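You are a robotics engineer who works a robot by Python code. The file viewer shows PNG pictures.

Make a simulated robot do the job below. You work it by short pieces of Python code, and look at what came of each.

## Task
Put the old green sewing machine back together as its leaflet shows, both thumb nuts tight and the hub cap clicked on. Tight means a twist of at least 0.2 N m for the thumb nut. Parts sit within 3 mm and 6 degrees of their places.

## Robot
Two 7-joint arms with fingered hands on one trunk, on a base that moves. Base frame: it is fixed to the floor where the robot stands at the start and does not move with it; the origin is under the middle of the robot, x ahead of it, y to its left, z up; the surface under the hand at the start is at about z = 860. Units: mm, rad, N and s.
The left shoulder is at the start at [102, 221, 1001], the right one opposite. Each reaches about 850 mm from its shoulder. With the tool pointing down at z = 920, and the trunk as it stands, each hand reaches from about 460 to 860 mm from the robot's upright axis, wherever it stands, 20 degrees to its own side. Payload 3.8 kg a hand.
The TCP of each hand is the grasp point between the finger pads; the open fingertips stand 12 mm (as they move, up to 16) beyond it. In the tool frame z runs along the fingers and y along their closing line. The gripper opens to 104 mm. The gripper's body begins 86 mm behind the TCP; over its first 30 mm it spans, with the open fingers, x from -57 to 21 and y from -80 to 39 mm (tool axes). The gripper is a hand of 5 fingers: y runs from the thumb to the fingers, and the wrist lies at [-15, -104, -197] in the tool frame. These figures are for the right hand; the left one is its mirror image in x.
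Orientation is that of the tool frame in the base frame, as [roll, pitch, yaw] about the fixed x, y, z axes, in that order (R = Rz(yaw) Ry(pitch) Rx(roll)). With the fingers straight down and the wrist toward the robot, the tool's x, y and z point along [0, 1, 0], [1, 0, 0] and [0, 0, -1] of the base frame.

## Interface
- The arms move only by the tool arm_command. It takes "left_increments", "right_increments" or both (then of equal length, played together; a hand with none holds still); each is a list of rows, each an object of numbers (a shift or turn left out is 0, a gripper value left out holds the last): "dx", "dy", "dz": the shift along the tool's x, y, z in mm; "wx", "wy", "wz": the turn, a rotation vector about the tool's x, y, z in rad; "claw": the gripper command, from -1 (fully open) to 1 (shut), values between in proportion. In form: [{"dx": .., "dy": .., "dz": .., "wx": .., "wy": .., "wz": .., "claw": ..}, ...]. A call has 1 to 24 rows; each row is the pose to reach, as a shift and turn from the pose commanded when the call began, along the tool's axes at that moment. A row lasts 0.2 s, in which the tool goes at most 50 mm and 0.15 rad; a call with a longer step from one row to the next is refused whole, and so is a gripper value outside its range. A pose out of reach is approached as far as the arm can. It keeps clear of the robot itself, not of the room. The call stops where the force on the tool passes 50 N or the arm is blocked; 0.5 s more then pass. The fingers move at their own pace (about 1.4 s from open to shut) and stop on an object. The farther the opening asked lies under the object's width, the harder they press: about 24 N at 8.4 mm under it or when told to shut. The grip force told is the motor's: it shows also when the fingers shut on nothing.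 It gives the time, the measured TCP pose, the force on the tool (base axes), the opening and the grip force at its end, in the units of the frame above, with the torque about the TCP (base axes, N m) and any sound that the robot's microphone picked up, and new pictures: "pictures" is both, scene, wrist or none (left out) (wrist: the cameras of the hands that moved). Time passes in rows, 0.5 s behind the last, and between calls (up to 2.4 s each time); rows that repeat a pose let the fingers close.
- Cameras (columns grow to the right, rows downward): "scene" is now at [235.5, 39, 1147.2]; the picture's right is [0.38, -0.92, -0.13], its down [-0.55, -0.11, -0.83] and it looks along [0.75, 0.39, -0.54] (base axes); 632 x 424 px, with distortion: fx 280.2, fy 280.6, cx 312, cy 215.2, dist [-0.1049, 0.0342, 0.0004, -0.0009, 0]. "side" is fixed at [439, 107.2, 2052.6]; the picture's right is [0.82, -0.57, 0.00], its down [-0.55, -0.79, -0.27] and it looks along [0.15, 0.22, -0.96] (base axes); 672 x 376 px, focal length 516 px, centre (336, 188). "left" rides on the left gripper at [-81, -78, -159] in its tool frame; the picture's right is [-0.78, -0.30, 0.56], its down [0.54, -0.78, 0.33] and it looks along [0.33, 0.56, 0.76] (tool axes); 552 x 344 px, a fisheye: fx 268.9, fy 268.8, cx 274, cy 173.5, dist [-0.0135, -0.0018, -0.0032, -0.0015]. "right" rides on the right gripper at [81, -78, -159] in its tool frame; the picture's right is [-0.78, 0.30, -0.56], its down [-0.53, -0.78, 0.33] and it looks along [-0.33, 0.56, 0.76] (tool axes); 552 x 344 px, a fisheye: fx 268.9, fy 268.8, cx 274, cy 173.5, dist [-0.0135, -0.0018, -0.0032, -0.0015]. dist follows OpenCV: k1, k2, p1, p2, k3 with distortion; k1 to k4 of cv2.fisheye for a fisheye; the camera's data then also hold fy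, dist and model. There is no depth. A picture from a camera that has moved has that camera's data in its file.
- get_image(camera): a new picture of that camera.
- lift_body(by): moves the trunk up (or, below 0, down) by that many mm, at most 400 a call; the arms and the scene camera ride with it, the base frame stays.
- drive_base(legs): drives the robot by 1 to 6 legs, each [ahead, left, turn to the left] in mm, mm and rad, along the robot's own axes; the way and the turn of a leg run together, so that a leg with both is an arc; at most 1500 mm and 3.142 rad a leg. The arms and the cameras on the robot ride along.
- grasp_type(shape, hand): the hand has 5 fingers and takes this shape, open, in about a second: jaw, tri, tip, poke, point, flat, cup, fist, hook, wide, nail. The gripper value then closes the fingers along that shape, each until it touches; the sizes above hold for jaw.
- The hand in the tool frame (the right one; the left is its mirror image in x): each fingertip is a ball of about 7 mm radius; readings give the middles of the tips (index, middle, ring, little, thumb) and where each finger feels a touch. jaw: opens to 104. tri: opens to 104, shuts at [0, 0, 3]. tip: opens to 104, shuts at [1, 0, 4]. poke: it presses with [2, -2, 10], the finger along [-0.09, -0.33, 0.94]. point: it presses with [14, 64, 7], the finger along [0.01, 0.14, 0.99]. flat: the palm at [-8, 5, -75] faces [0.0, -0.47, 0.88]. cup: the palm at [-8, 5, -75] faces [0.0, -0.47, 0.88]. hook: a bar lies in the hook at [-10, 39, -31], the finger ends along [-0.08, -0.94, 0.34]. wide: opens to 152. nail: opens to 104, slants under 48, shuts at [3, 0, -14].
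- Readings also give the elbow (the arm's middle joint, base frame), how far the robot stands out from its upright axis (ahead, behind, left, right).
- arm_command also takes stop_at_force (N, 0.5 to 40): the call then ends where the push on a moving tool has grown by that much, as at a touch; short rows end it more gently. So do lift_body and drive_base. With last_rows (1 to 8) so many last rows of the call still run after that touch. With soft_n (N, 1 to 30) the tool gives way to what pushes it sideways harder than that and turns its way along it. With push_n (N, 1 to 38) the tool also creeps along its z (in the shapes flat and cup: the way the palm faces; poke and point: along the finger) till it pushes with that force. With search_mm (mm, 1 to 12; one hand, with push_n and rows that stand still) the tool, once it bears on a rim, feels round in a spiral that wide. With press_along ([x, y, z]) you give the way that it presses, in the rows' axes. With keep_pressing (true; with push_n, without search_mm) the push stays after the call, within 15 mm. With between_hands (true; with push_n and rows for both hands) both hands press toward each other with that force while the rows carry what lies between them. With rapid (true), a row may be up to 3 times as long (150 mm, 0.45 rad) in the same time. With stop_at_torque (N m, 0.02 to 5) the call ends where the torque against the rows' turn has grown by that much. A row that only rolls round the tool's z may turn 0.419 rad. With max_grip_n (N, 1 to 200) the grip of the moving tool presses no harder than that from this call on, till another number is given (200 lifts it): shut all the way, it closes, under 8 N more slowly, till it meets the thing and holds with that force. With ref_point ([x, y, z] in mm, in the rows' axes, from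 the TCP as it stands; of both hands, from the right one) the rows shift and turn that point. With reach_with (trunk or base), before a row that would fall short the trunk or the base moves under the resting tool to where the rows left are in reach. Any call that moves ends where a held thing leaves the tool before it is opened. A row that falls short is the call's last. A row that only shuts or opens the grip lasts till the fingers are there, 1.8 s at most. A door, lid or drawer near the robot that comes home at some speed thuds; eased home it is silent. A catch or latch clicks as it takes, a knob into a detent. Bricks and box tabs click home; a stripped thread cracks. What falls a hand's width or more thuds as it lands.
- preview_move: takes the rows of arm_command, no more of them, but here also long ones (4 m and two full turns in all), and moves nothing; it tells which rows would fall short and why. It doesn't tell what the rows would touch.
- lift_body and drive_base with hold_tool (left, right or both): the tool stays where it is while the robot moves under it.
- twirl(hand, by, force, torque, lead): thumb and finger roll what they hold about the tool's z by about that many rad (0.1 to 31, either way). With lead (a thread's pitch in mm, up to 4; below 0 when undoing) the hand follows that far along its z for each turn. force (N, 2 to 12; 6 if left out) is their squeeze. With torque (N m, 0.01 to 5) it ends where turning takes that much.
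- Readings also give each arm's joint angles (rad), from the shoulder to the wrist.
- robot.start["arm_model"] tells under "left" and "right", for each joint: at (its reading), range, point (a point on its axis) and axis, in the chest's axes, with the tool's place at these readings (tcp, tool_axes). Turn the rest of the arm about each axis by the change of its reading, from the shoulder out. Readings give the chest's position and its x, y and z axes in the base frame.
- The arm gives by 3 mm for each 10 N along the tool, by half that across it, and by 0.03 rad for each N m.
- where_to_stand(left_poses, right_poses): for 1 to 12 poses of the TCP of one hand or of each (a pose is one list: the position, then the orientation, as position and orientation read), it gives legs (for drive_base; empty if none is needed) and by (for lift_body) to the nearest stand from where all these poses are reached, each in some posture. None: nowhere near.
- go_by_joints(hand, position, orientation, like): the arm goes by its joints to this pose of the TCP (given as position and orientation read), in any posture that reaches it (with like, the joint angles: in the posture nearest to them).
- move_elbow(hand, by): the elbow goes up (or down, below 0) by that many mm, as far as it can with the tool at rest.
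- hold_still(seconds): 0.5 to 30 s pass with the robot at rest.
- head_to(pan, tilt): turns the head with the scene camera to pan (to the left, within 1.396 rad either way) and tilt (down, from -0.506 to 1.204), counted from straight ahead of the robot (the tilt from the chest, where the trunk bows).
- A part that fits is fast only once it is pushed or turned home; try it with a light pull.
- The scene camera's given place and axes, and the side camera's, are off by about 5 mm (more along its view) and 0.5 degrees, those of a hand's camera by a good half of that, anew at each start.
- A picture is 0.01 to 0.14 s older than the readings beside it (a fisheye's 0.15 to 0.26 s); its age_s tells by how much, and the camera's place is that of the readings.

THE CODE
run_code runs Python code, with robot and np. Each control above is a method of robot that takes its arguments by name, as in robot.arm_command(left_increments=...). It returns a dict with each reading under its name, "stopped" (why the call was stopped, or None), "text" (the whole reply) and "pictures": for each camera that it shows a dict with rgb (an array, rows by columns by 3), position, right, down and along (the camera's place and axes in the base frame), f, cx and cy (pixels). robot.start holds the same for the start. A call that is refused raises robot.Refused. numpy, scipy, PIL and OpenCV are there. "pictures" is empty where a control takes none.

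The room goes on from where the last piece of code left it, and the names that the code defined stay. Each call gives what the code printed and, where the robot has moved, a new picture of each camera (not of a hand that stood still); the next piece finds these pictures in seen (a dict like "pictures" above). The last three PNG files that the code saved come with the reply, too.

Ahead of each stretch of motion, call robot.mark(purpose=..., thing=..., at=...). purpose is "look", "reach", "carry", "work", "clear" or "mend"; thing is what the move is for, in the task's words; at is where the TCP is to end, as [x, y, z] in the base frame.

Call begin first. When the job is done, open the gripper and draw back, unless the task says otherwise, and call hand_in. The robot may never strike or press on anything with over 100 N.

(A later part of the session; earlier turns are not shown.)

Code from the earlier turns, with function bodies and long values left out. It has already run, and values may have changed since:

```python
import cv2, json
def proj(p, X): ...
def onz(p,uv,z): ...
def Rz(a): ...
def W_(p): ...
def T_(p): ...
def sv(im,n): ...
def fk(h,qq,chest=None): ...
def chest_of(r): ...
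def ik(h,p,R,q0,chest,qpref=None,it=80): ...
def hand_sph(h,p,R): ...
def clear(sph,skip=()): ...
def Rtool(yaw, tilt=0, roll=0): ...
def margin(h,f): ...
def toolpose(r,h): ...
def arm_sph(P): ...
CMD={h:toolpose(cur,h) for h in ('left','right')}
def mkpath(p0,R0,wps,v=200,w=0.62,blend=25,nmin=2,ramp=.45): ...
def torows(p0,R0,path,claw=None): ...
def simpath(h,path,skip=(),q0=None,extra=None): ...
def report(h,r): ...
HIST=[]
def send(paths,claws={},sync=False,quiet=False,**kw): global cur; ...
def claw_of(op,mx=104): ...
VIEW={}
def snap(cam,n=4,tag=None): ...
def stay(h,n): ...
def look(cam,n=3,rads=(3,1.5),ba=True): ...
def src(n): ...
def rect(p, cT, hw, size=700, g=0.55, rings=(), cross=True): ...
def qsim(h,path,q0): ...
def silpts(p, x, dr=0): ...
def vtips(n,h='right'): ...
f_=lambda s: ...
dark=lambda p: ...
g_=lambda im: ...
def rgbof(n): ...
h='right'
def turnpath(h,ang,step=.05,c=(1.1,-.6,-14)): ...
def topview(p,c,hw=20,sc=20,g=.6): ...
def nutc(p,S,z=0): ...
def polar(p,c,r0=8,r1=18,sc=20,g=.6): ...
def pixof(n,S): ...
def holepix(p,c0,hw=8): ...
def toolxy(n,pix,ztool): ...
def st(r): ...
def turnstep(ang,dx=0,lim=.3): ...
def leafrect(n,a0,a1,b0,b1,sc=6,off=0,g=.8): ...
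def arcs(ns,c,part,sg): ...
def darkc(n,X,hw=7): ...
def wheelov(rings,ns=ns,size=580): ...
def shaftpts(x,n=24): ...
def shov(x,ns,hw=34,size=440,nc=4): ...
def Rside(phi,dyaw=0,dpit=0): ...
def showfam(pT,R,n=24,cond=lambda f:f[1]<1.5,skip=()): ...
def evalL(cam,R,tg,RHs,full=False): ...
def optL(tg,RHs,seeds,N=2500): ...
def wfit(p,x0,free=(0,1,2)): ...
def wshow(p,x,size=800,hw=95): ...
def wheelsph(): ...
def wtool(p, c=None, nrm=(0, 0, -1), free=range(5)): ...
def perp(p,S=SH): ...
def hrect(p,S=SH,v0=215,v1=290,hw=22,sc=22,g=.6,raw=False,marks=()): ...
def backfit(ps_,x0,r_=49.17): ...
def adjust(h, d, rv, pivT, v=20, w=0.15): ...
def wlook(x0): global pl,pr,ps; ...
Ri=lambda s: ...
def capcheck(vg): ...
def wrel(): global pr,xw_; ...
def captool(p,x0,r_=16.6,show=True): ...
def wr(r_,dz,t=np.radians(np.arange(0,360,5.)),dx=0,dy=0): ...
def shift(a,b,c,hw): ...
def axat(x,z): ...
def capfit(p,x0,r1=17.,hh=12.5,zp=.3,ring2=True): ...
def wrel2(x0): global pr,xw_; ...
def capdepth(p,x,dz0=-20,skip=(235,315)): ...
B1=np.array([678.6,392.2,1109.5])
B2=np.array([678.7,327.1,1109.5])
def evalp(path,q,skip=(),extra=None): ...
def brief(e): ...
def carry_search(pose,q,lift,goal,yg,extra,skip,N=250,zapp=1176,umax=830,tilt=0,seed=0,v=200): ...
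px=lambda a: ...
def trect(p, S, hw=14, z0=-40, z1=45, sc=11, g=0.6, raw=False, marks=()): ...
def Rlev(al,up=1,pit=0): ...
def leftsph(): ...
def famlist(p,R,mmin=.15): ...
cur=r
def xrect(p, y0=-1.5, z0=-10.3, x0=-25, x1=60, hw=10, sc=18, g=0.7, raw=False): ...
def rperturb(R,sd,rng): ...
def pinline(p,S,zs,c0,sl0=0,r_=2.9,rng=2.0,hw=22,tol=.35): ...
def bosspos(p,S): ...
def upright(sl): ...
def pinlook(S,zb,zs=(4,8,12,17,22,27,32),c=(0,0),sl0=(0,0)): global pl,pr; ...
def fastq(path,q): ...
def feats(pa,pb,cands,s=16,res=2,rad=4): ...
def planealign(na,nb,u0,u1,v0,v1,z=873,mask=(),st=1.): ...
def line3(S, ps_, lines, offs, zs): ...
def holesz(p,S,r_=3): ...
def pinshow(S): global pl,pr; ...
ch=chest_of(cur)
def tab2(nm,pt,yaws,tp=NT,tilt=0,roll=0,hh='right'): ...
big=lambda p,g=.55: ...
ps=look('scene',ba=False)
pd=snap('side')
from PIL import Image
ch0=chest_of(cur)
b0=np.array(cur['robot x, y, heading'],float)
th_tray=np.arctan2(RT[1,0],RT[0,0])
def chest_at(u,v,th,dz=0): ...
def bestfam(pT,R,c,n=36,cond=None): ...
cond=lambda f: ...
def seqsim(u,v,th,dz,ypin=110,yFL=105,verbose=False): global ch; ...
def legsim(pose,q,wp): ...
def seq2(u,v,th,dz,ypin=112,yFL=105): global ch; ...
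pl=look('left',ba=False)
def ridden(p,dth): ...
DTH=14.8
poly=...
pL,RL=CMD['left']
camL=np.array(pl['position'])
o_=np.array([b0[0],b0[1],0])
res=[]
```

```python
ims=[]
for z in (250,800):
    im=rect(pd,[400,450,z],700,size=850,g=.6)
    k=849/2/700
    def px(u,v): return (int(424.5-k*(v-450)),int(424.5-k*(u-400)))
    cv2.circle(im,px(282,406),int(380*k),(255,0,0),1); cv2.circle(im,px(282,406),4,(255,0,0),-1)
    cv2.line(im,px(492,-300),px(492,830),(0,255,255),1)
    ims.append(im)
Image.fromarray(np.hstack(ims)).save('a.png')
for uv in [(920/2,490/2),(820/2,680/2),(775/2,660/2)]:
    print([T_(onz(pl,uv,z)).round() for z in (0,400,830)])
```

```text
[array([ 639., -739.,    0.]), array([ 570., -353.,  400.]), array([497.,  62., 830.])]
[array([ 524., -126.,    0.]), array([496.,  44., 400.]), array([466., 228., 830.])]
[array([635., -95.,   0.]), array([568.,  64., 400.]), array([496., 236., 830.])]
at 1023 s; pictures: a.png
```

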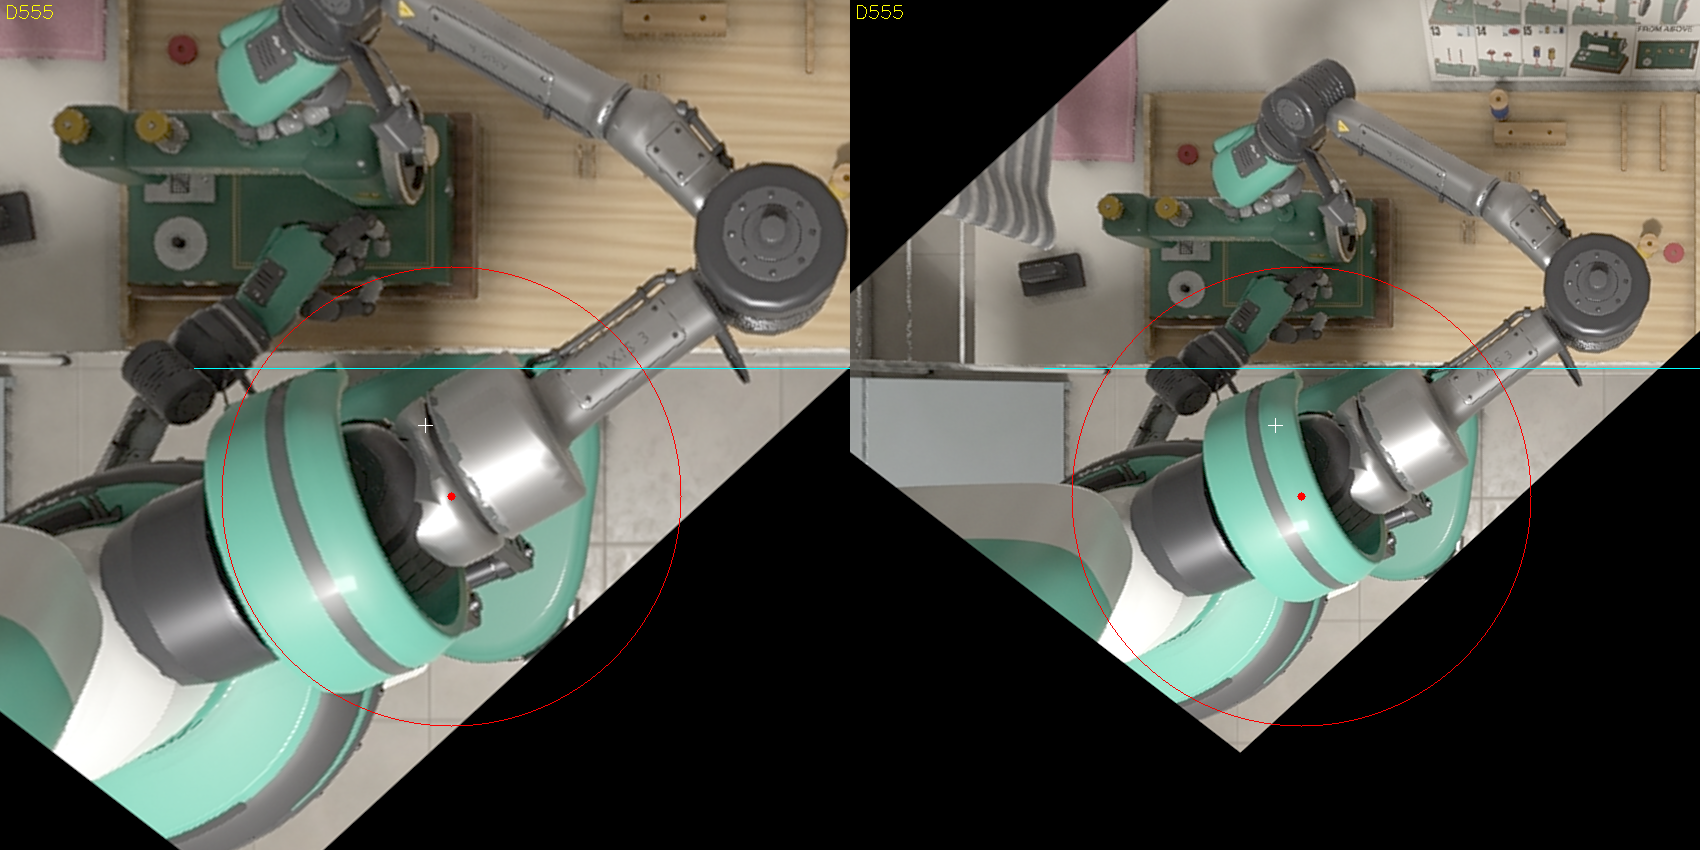

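```python
for z in (300,450,600,750,860): print(z,T_(onz(ps,(265/2,740/2),z)).round(),T_(onz(pd,(240/2,232/2),z)).round())
Q=Rz(np.radians(6)); d=W_([-10,25,85]); pLn=camL+Q@(pL-camL)+d; RLn=Q@RL
pathL=mkpath(*CMD['left'],[(pLn,RLn)],v=120); simpath('left',pathL); print(robot.preview_move(left_increments=torows(*CMD['left'],pathL))['text'][:300])
ch=chest_at(282.2,405.95,22.66+DTH)
p,R=CMD['right']; q,o=ik('right',p+[0,0,75],R,np.array(cur['right_joint angles']),ch0); t_,R_,P,A=fk('right',q,ch); print(T_(t_))
for y in (100,105,112,120):
  for wp in ([([800,530,1180],y+5),([823,559,1060],y),([823,559,871],y)],[([860,480,1170],y+5),([835,550,1020],y),([823,559,871],y)]):
    path=mkpath(t_,R_,[(W_(a),Rtool(b)) for a,b in wp],v=220); e=evalp(path,q,('table','railL')); P=fk('right',e['Q'][-1],ch)[2]; print(y,brief(e),clear(arm_sph(P)),T_(P[3]).round())
ch=ch0
```

```text
300 [ 456. 1113.  300.] [ 477. 1101.  300.]
450 [ 445. 1024.  450.] [ 475. 1008.  450.]
600 [433. 935. 600.] [473. 914. 600.]
750 [422. 847. 750.] [471. 821. 750.]
860 [413. 782. 860.] [469. 753. 860.]
 sim left rows 7 ik True hand (26.1, 'wheel', 15, 0) arm (178.6, 'bed', 11, 0) jmargin 0.26 elbow [ 162.  628. 1088.] q [-0.19  0.18 -0.86  2.25  0.24 -0.85  0.28]
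every row is in reach
left fingertips at the last pose, as now bent (base frame): [[494.0, 463.0, 1106.0], [463.0, 489.0, 1119.0], [461.0, 508.0, 1116.0], [460.0, 521.0, 1116.0], [458.0, 464.0, 1093.0]]
[ 684.85  437.02 1215.91]
100 {'Q': [0.87, 0.64, -1.32, 0.97, -1.27, 0.73, 1.97], 'ok': True, 'mg': 0.43, 'ca': 22.5, 'stp': 0.13, 'hc': (28.2, 'arm', 25), 'q2': 1.43, 'n': 13} (22.5, 'wheel', 5) [ 674.  232. 1222.]
100 {'Q': [0.88, 0.65, -1.33, 0.97, -1.26, 0.73, 1.96], 'ok': True, 'mg': 0.44, 'ca': 23.6, 'stp': 0.16, 'hc': (28.3, 'arm', 25), 'q2': 1.44, 'n': 14} (23.6, 'wheel', 5) [ 674.  232. 1223.]
105 {'Q': [0.88, 0.61, -1.31, 0.9, -1.23, 0.81, 1.84], 'ok': True, 'mg': 0.44, 'ca': 24.5, 'stp': 0.14, 'hc': (36.2, 'shirt', 15), 'q2': 1.43, 'n': 13} (24.5, 'wheel', 5) [ 673.  242. 1221.]
105 {'Q': [0.89, 0.61, -1.32, 0.9, -1.22, 0.8, 1.84], 'ok': True, 'mg': 0.44, 'ca': 25.4, 'stp': 0.17, 'hc': (37.3, 'arm', 25), 'q2': 1.44, 'n': 14} (25.4, 'wheel', 5) [ 674.  242. 1222.]
112 {'Q': [0.91, 0.55, -1.29, 0.79, -1.19, 0.91, 1.68], 'ok': True, 'mg': 0.44, 'ca': 21.3, 'stp': 0.16, 'hc': (34.3, 'shirt', 12), 'q2': 1.43, 'n': 13} (21.3, 'pin2', 3) [ 672.  260. 1221.]
112 {'Q': [0.91, 0.55, -1.3, 0.79, -1.18, 0.91, 1.68], 'ok': True, 'mg': 0.44, 'ca': 21.6, 'stp': 0.19, 'hc': (39.5, 'plinth', 15), 'q2': 1.44, 'n': 14} (21.6, 'pin2', 3) [ 672.  260. 1222.]
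120 {'Q': [0.94, 0.47, -1.28, 0.64, -1.17, 1.04, 1.5], 'ok': True, 'mg': 0.44, 'ca': 3.8, 'stp': 0.19, 'hc': (30.4, 'shirt', 13), 'q2': 1.42, 'n': 13} (3.8, 'pin2', 3) [ 668.  285. 1222.]
120 {'Q': [0.94, 0.47, -1.29, 0.64, -1.16, 1.04, 1.5], 'ok': True, 'mg': 0.44, 'ca': 4.1, 'stp': 0.21, 'hc': (35.1, 'plinth', 15), 'q2': 1.44, 'n': 14} (4.1, 'pin2', 3) [ 669.  285. 1223.]
at 1023 s; pictures: scene, side
```

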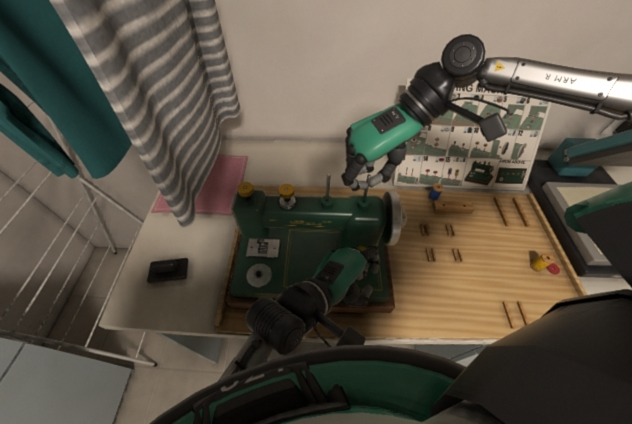

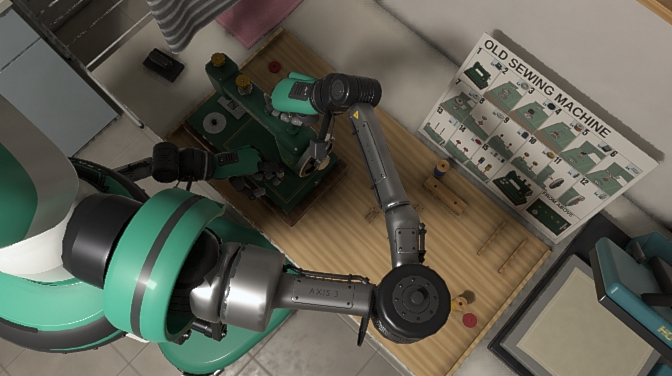

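```python
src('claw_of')
robot.mark(purpose='clear',thing='spool pin',at=(CMD['right'][0]+[0,0,75]).round().tolist())
CMD[h]=toolpose(cur,h)
r=send({h:stay(h,2)},{h:claw_of(24)})
pathR=mkpath(*CMD[h],[(CMD[h][0]+[0,0,75],None)],v=90)
r=send({h:pathR,'left':pathL})
print(r.get('heard'))
```

```text
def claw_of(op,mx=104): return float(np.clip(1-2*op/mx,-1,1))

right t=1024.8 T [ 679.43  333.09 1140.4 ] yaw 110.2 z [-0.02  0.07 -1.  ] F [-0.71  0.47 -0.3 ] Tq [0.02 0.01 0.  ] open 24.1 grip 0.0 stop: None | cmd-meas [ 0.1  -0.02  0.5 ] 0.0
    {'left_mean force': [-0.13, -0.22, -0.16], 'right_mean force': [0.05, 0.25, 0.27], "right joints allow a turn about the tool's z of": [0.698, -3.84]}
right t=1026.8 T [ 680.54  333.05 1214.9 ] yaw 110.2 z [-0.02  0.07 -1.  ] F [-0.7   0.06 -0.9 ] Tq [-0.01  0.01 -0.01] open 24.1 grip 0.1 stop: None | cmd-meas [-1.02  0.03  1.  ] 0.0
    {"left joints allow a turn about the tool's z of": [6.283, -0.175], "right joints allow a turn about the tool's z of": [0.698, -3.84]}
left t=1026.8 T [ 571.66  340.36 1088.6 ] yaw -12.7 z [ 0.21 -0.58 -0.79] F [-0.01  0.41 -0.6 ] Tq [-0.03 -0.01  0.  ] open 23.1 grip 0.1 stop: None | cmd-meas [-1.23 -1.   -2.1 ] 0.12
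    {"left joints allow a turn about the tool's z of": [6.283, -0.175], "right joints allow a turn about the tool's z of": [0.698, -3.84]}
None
at 1027 s; pictures: scene, right, left, side
```

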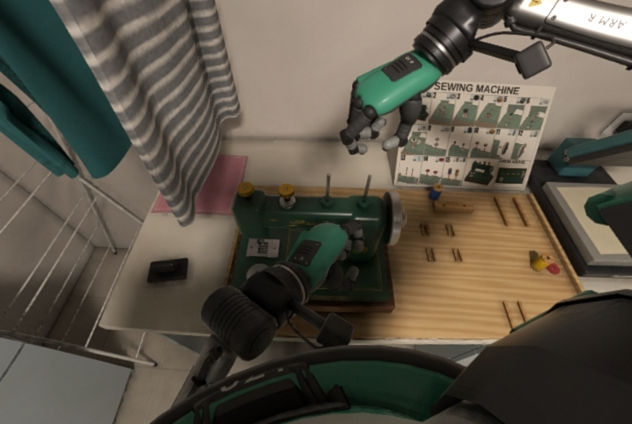

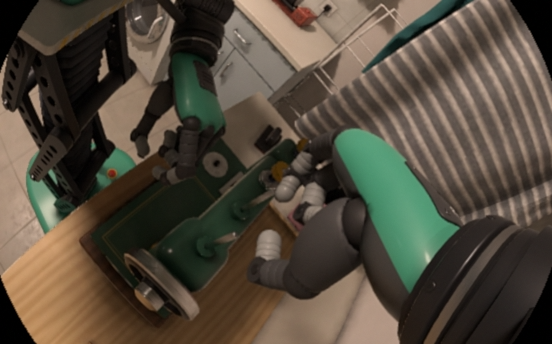

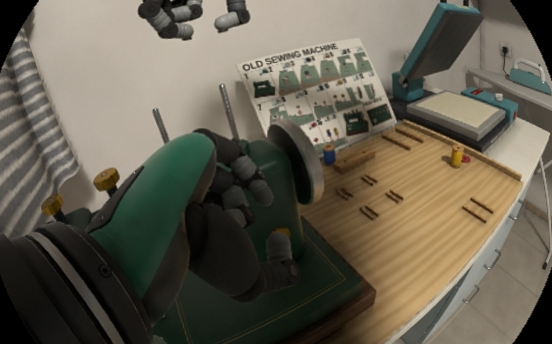

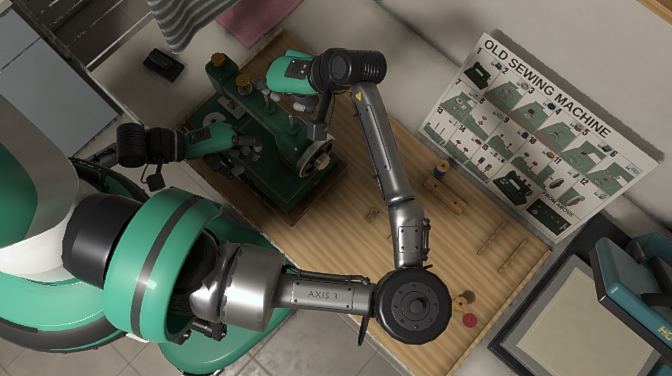

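```python
robot.mark(purpose='reach',thing='red felt (behind the machine)',at=W_([823,559,871]).round().tolist())
r=robot.drive_base(legs=[[0,0,float(np.radians(DTH))]]); cur=r; HIST.append(r)
ch=chest_of(cur)
for hh in('left','right'): CMD[hh]=toolpose(cur,hh); report(hh,cur)
b=cur['robot x, y, heading']; print(T_([b[0],b[1],0]),np.degrees(b[2]-th_tray),'shoulder',T_(ch[0]+ch[1]@[39.7,-221.1,0]).round(),cur['right_joint angles'])
```

```text
left t=1029.4 T [ 575.59  358.13 1088.4 ] yaw -9.1 z [ 0.25 -0.56 -0.79] F [-0.52  0.43  0.  ] Tq [-0.02 -0.01  0.01] open 23.1 grip 0.0 stop: stopped in leg 1: the robot was blocked (the scanner: something stands in the base's way); the commanded pose is now the measured one | cmd-meas [0. 0. 0.] 0.0
    {'stops so far': 1, 'stopped in leg 1': "the robot was blocked (the scanner: something stands in the base's way); the commanded pose is now the measured one"}
right t=1029.4 T [ 683.15  356.24 1215.5 ] yaw 113.7 z [-0.03  0.07 -1.  ] F [ 0.31  0.03 -0.5 ] Tq [-0.01 -0.02  0.  ] open 24.1 grip 0.1 stop: stopped in leg 1: the robot was blocked (the scanner: something stands in the base's way); the commanded pose is now the measured one | cmd-meas [0. 0. 0.] 0.0
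    {'stops so far': 1, 'stopped in leg 1': "the robot was blocked (the scanner: something stands in the base's way); the commanded pose is now the measured one"}
[283.46 407.     0.  ] 25.697157111617422 shoulder [ 389.  209. 1378.] [1.248, 1.463, -1.154, 2.108, -0.972, 1.223, 2.173]
at 1029 s; pictures: scene, right, left, side
```

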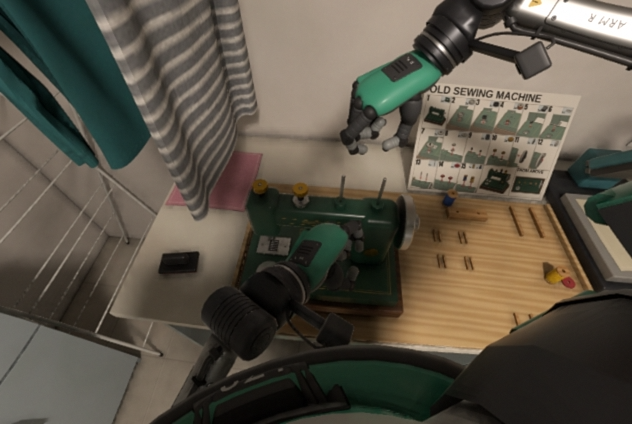

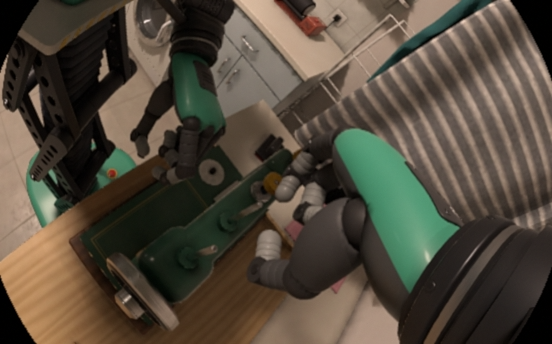

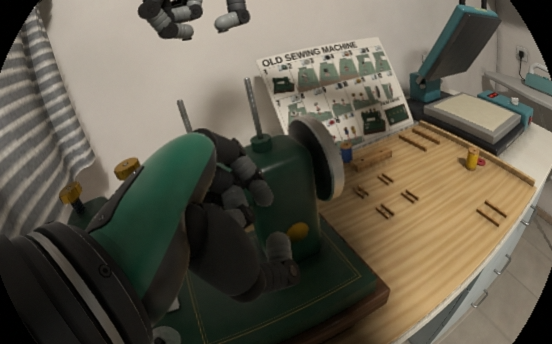

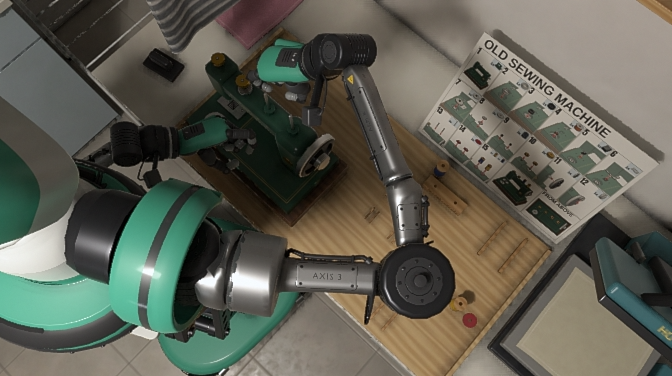

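```python
print(cur['text'][-700:])
for uv in [(440,725),(440,675),(330,668),(830,692),(872,722),(960,692)]:
    print(uv,[T_(onz(ps,(uv[0]/2,uv[1]/2),z)).round().tolist() for z in (0,300,600,820)])
ps2=look('scene',ba=False); pr=look('right',ba=False); pd2=snap('side')
def up(p,k=2,g=.7): return cv2.resize((255*(np.clip(p['rgb'],0,255)/255.)**g).astype(np.uint8),None,fx=k,fy=k,interpolation=cv2.INTER_CUBIC)
Image.fromarray(up(ps2,2.5)).save('s.png'); Image.fromarray(up(pr,3)).save('r.png')
print([ (k,T_(VIEW[k]['position']).round().tolist()) for k in VIEW if k[0]=='S'])
```

```text
force: 0.1
right_shape: nail
right_fingertips: [[2.2, 18.8, -13.2], [-8.4, -4.7, -47.6], [-25.1, -7.4, -55.1], [-36.4, -8.2, -62.3], [3.1, -19.4, -14.5]]
right_joint angles: [1.248, 1.463, -1.154, 2.108, -0.972, 1.223, 2.173]
right_elbow: [560.4, 105.3, 1374.6]
trunk travel left (down, up): [-448.0, 9.0]
robot x, y, heading: [186.2, 459.7, 0.672]
stands out: [402.0, 354.0, 356.0, 577.0]
chest position: [164.1, 438.2, 1378.0]
chest axes: [[0.7811, 0.6244, -0.0005], [-0.6244, 0.7811, 0.0001], [0.0005, 0.0002, 1.0]]
head pan, tilt: [-0.351, 0.948]
stops so far: 1
stopped in leg 1: the robot was blocked (the scanner: something stands in the base's way); the commanded pose is now the measured one
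(440, 725) [[543.0, 862.0, 0.0], [507.0, 771.0, 300.0], [471.0, 680.0, 600.0], [445.0, 613.0, 820.0]]
(440, 675) [[661.0, 886.0, 0.0], [601.0, 790.0, 300.0], [542.0, 694.0, 600.0], [498.0, 624.0, 820.0]]
(330, 668) [[659.0, 1180.0, 0.0], [600.0, 1025.0, 300.0], [541.0, 870.0, 600.0], [497.0, 756.0, 820.0]]
(830, 692) [[652.0, -104.0, 0.0], [594.0, -1.0, 300.0], [537.0, 102.0, 600.0], [494.0, 178.0, 820.0]]
(872, 722) [[582.0, -199.0, 0.0], [538.0, -77.0, 300.0], [495.0, 45.0, 600.0], [463.0, 135.0, 820.0]]
(960, 692) [[653.0, -446.0, 0.0], [595.0, -274.0, 300.0], [537.0, -102.0, 600.0], [494.0, 24.0, 820.0]]
view S557
view R558
 tcp [ 683.37  355.62 1215.  ] cmd-act [-0.21  0.63  0.5 ] tilt [-28.59  72.13] pts 4 crv 0
view D559
[('S0', [247.0, -11.0, 1142.0]), ('S1', [231.0, 31.0, 1197.0]), ('S3', [92.0, 22.0, 1480.0]), ('S5', [343.0, 420.0, 1480.0]), ('S6', [361.0, 355.0, 1463.0]), ('S10', [361.0, 355.0, 1462.0]), ('S14', [362.0, 355.0, 1462.0]), ('S22', [362.0, 355.0, 1462.0]), ('S25', [362.0, 355.0, 1462.0]), ('S50', [361.0, 355.0, 1462.0]), ('S59', [362.0, 354.0, 1462.0]), ('S64', [362.0, 355.0, 1462.0]), ('S104', [362.0, 355.0, 1462.0]), ('S129', [360.0, 355.0, 1497.0]), ('S202', [364.0, 355.0, 1436.0]), ('S213', [360.0, 354.0, 1495.0]), ('S223', [226.0, 306.0, 1014.0]), ('S226', [226.0, 305.0, 1016.0]), ('S238', [226.0, 305.0, 1016.0]), ('S241', [226.0, 305.0, 1016.0]), ('S244', [226.0, 306.0, 1016.0]), ('S247', [226.0, 306.0, 1016.0]), ('S250', [226.0, 306.0, 1016.0]), ('S269', [365.0, 409.0, 1495.0]), ('S280', [365.0, 409.0, 1495.0]), ('S373', [366.0, 408.0, 1492.0]), ('S430', [366.0, 408.0, 1491.0]), ('S432', [366.0, 408.0, 1491.0]), ('S435', [365.0, 409.0, 1492.0]), ('S438', [365.0, 408.0, 1492.0]), ('S441', [365.0, 406.0, 1492.0]), ('S450', [365.0, 409.0, 1492.0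]), ('S455', [365.0, 405.0, 1492.0]), ('S457', [365.0, 405.0, 1492.0]), ('S460', [365.0, 405.0, 1492.0]), ('S463', [365.0, 408.0, 1492.0]), ('S466', [364.0, 404.0, 1492.0]), ('S478', [365.0, 408.0, 1492.0]), ('S481', [365.0, 409.0, 1492.0]), ('S484', [365.0, 408.0, 1492.0]), ('S488', [365.0, 409.0, 1492.0]), ('S491', [365.0, 409.0, 1492.0]), ('S493', [365.0, 408.0, 1492.0]), ('S501', [365.0, 408.0, 1492.0]), ('S507', [365.0, 409.0, 1491.0]), ('S513', [365.0, 409.0, 1493.0]), ('S522', [365.0, 409.0, 1493.0]), ('S526', [365.0, 409.0, 1491.0]), ('S554', [365.0, 409.0, 1491.0]), ('S557', [365.0, 414.0, 1491.0])]
at 1029 s; pictures: s.png, r.png
```

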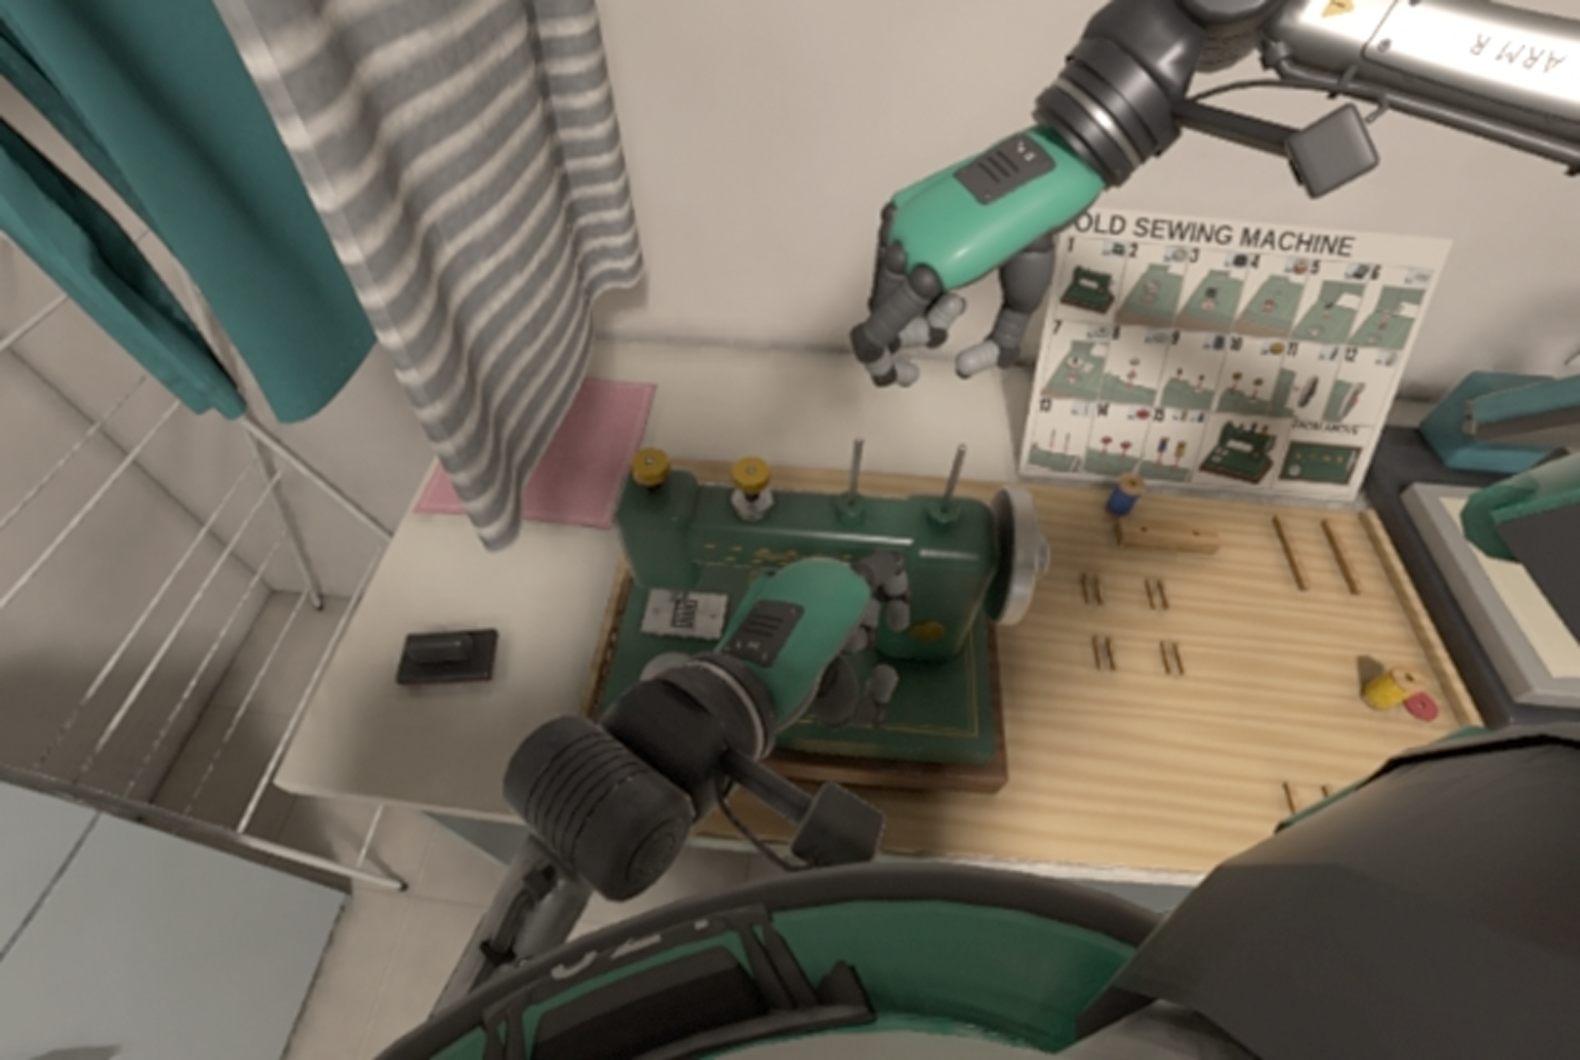

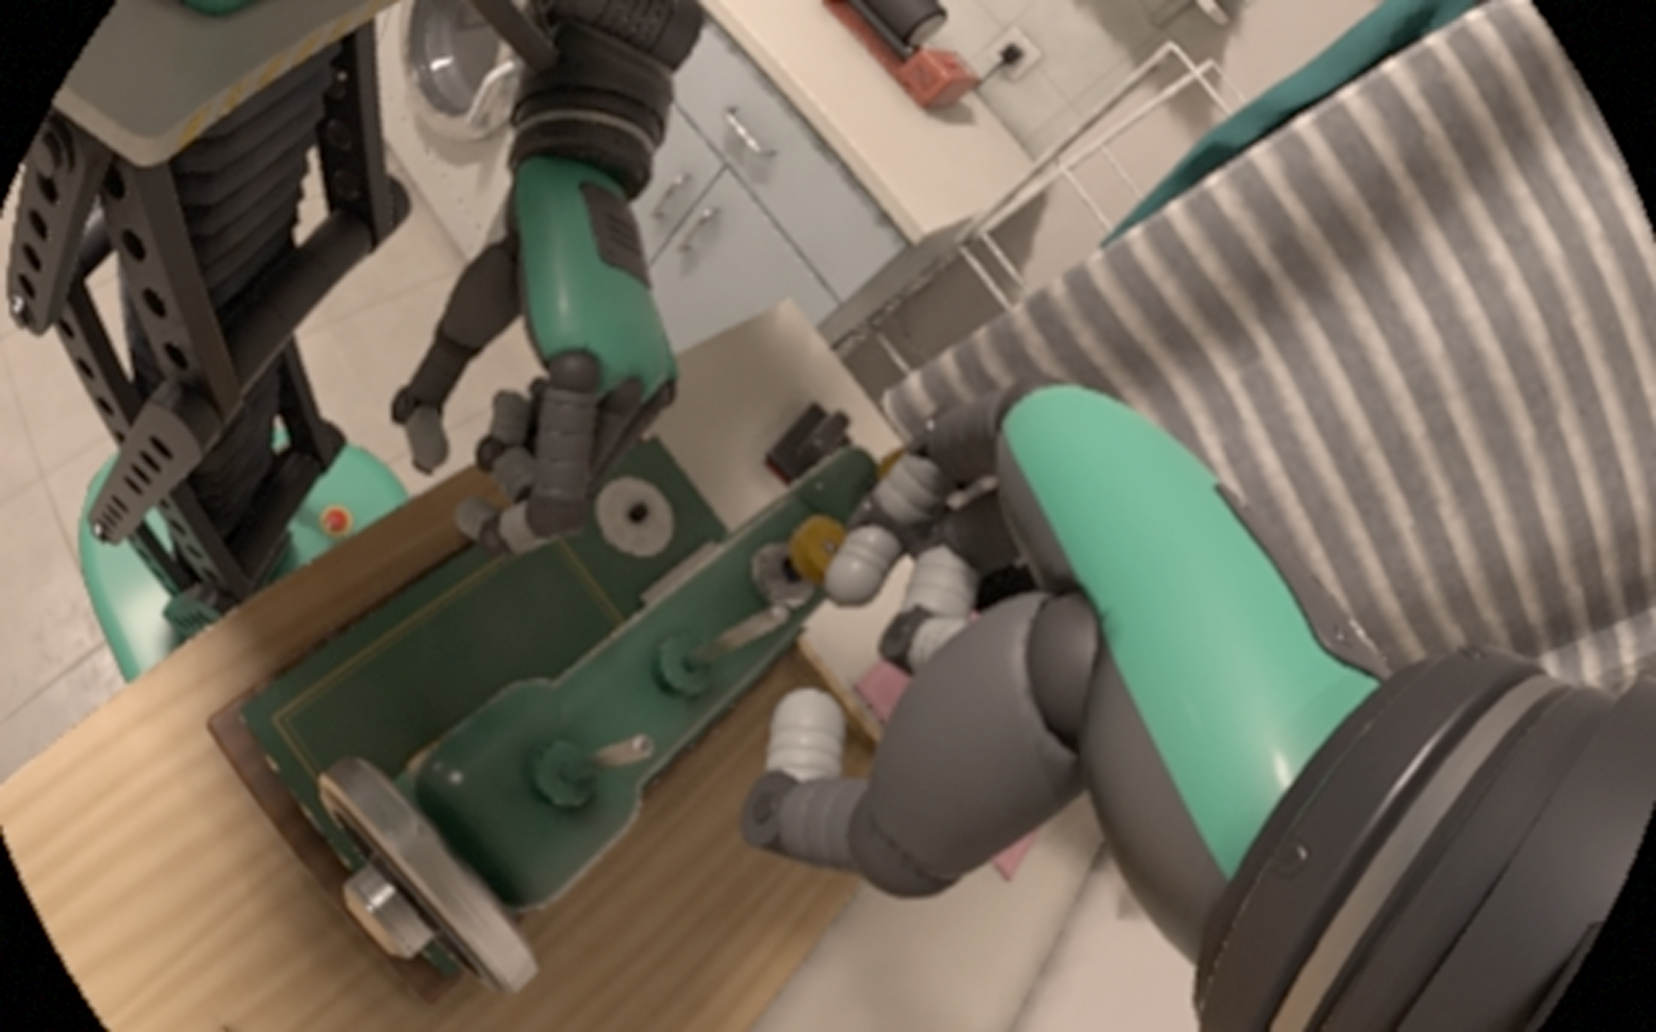

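```python
low=[(k,T_(VIEW[k]['position']).round().tolist(),T_(VIEW[k]['along']).round(2).tolist()) for k in VIEW if T_(VIEW[k]['position'])[0]<470 and T_(VIEW[k]['position'])[2]<1020]
print(low[:60])
ks=['S0','S3','S223','S238']
Image.fromarray(np.vstack([np.hstack([up(VIEW[k],1.4,.55) for k in ks[i:i+2]]) for i in (0,2)])).save('a.png')
```

```text
[('R131', [374.0, 161.0, 1012.0], [0.73, 0.37, -0.58]), ('R132', [376.0, 163.0, 1008.0], [0.73, 0.37, -0.58]), ('R133', [375.0, 163.0, 1009.0], [0.73, 0.37, -0.58]), ('R221', [164.0, 263.0, 691.0], [0.49, 0.32, -0.81]), ('L222', [159.0, 581.0, 783.0], [0.62, 0.12, -0.77]), ('S223', [226.0, 306.0, 1014.0], [0.23, -0.13, -0.96]), ('R224', [222.0, 241.0, 478.0], [-0.23, 0.55, -0.8]), ('L225', [121.0, 588.0, 505.0], [0.54, -0.36, -0.76]), ('S226', [226.0, 305.0, 1016.0], [0.23, -0.13, -0.96]), ('R227', [210.0, 238.0, 465.0], [-0.13, 0.58, -0.81]), ('L228', [121.0, 588.0, 505.0], [0.54, -0.36, -0.76]), ('R229', [205.0, 239.0, 457.0], [-0.13, 0.58, -0.81]), ('L230', [121.0, 588.0, 505.0], [0.54, -0.36, -0.76]), ('L231', [121.0, 588.0, 505.0], [0.54, -0.36, -0.76]), ('R232', [201.0, 236.0, 455.0], [-0.12, 0.59, -0.8]), ('L233', [121.0, 588.0, 505.0], [0.54, -0.36, -0.76]), ('R234', [201.0, 236.0, 455.0], [-0.12, 0.59, -0.8]), ('L235', [121.0, 588.0, 505.0], [0.54, -0.36, -0.76]), ('R236', [201.0, 236.0, 455.0], [-0.12, 0.59, -0.8]), ('L237', [121.0, 588.0, 505.0], [0.54, -0.36, -0.76]), ('S238', [226.0, 305.0, 1016.0], [0.23, -0.13, -0.96]), ('R239', [204.0, 230.0, 463.0], [-0.11, 0.59, -0.8]), ('L240', [121.0, 588.0, 505.0], [0.54, -0.36, -0.76]), ('S241', [226.0, 305.0, 1016.0], [0.23, -0.13, -0.96]), ('R242', [203.0, 225.0, 468.0], [-0.11, 0.59, -0.8]), ('L243', [121.0, 588.0, 505.0], [0.54, -0.36, -0.76]), ('S244', [226.0, 306.0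, 1016.0], [0.23, -0.13, -0.96]), ('R245', [203.0, 225.0, 467.0], [-0.11, 0.59, -0.8]), ('L246', [121.0, 588.0, 505.0], [0.54, -0.36, -0.76]), ('S247', [226.0, 306.0, 1016.0], [0.23, -0.13, -0.96]), ('R248', [212.0, 225.0, 483.0], [-0.11, 0.59, -0.8]), ('L249', [121.0, 588.0, 505.0], [0.54, -0.36, -0.76]), ('S250', [226.0, 306.0, 1016.0], [0.23, -0.13, -0.96]), ('R251', [212.0, 225.0, 483.0], [-0.11, 0.59, -0.8]), ('R252', [212.0, 225.0, 483.0], [-0.11, 0.59, -0.8]), ('R253', [212.0, 225.0, 483.0], [-0.11, 0.59, -0.8]), ('R254', [212.0, 225.0, 483.0], [-0.11, 0.59, -0.8]), ('R255', [212.0, 225.0, 483.0], [-0.11, 0.59, -0.8]), ('R256', [212.0, 225.0, 483.0], [-0.11, 0.59, -0.8]), ('R257', [212.0, 225.0, 483.0], [-0.11, 0.59, -0.8]), ('R258', [259.0, 242.0, 686.0], [0.09, 0.46, -0.88]), ('R260', [147.0, 258.0, 1018.0], [0.78, 0.62, 0.03]), ('R261', [433.0, 418.0, 1018.0], [0.76, 0.65, 0.03]), ('R263', [438.0, 419.0, 991.0], [0.76, 0.65, 0.03]), ('R265', [440.0, 417.0, 983.0], [0.76, 0.65, 0.03]), ('R267', [399.0, 382.0, 986.0], [0.76, 0.65, 0.03]), ('R271', [399.0, 382.0, 985.0], [0.76, 0.65, 0.03]), ('R272', [419.0, 403.0, 988.0], [0.76, 0.65, 0.03]), ('R274', [426.0, 409.0, 991.0], [0.76, 0.65, 0.03]), ('R277', [415.0, 408.0, 986.0], [0.76, 0.65, 0.03]), ('R283', [365.0, 355.0, 1007.0], [0.76, 0.65, 0.03]), ('R285', [365.0, 355.0, 1007.0], [0.76, 0.65, 0.03]), ('R287', [365.0, 355.0, 1007.0], [0.76, 0.65, 0.03]), ('R289', [365.0, 355.0, 1007.0], [0.76, 0.65, 0.03]), ('R291', [365.0, 355.0, 1007.0], [0.76, 0.65, 0.03]), ('R293', [365.0, 355.0, 1007.0], [0.76, 0.65, 0.03]), ('R295', [365.0, 355.0, 1007.0], [0.76, 0.65, 0.03])]
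at 1029 s; pictures: a.png
```

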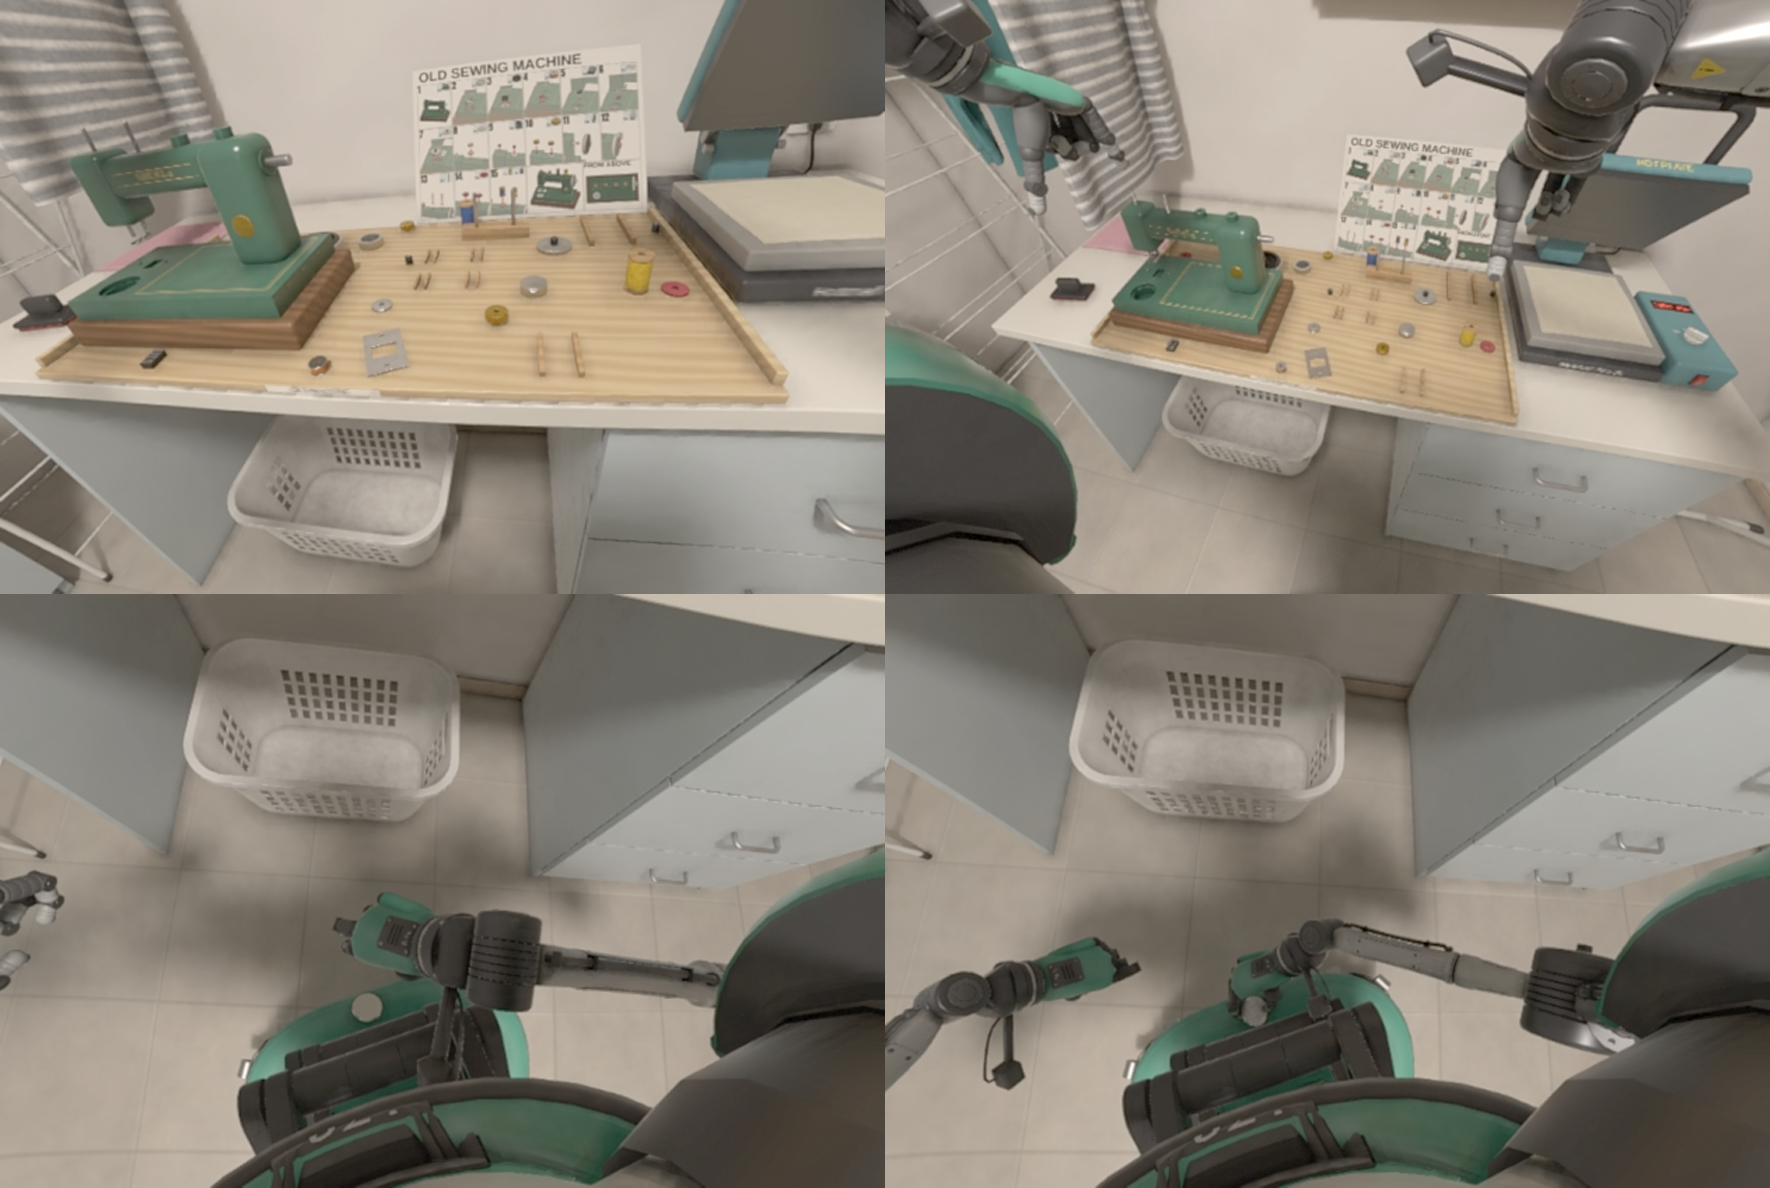

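```python
ims=[]
for k_,z in (('S223',250),('S3',250),('S0',250),('S223',0),('S3',0),('D559',250)):
    p=VIEW[k_]; im=rect(p,[500,400,z],600,size=590,g=.55,cross=False); k=589/2/600
    def px(u,v): return (int(294.5-k*(v-400)),int(294.5-k*(u-500)))
    for u in range(0,1100,100): cv2.line(im,px(u,-200),px(u,1000),(0,200,255) if u==600 else (90,90,200),1); cv2.putText(im,str(u),(2,px(u,0)[1]),0,.35,(255,255,0),1)
    for v in range(-100,1000,100): cv2.line(im,px(-100,v),px(1100,v),(90,90,200),1); cv2.putText(im,str(v),(px(0,v)[0],585),0,.35,(255,255,0),1)
    ims.append(im)
Image.fromarray(np.vstack([np.hstack(ims[:3]),np.hstack(ims[3:])])).save('a.png')
b=VIEW['S223']['rd']['robot x, y, heading'] if 'rd' in VIEW['S223'] else None
print(T_([b[0],b[1],0]),np.degrees(b[2]-th_tray))
```

```text
[ -0.03 248.9    0.  ] 19.967579160309185
at 1029 s; pictures: a.png
```

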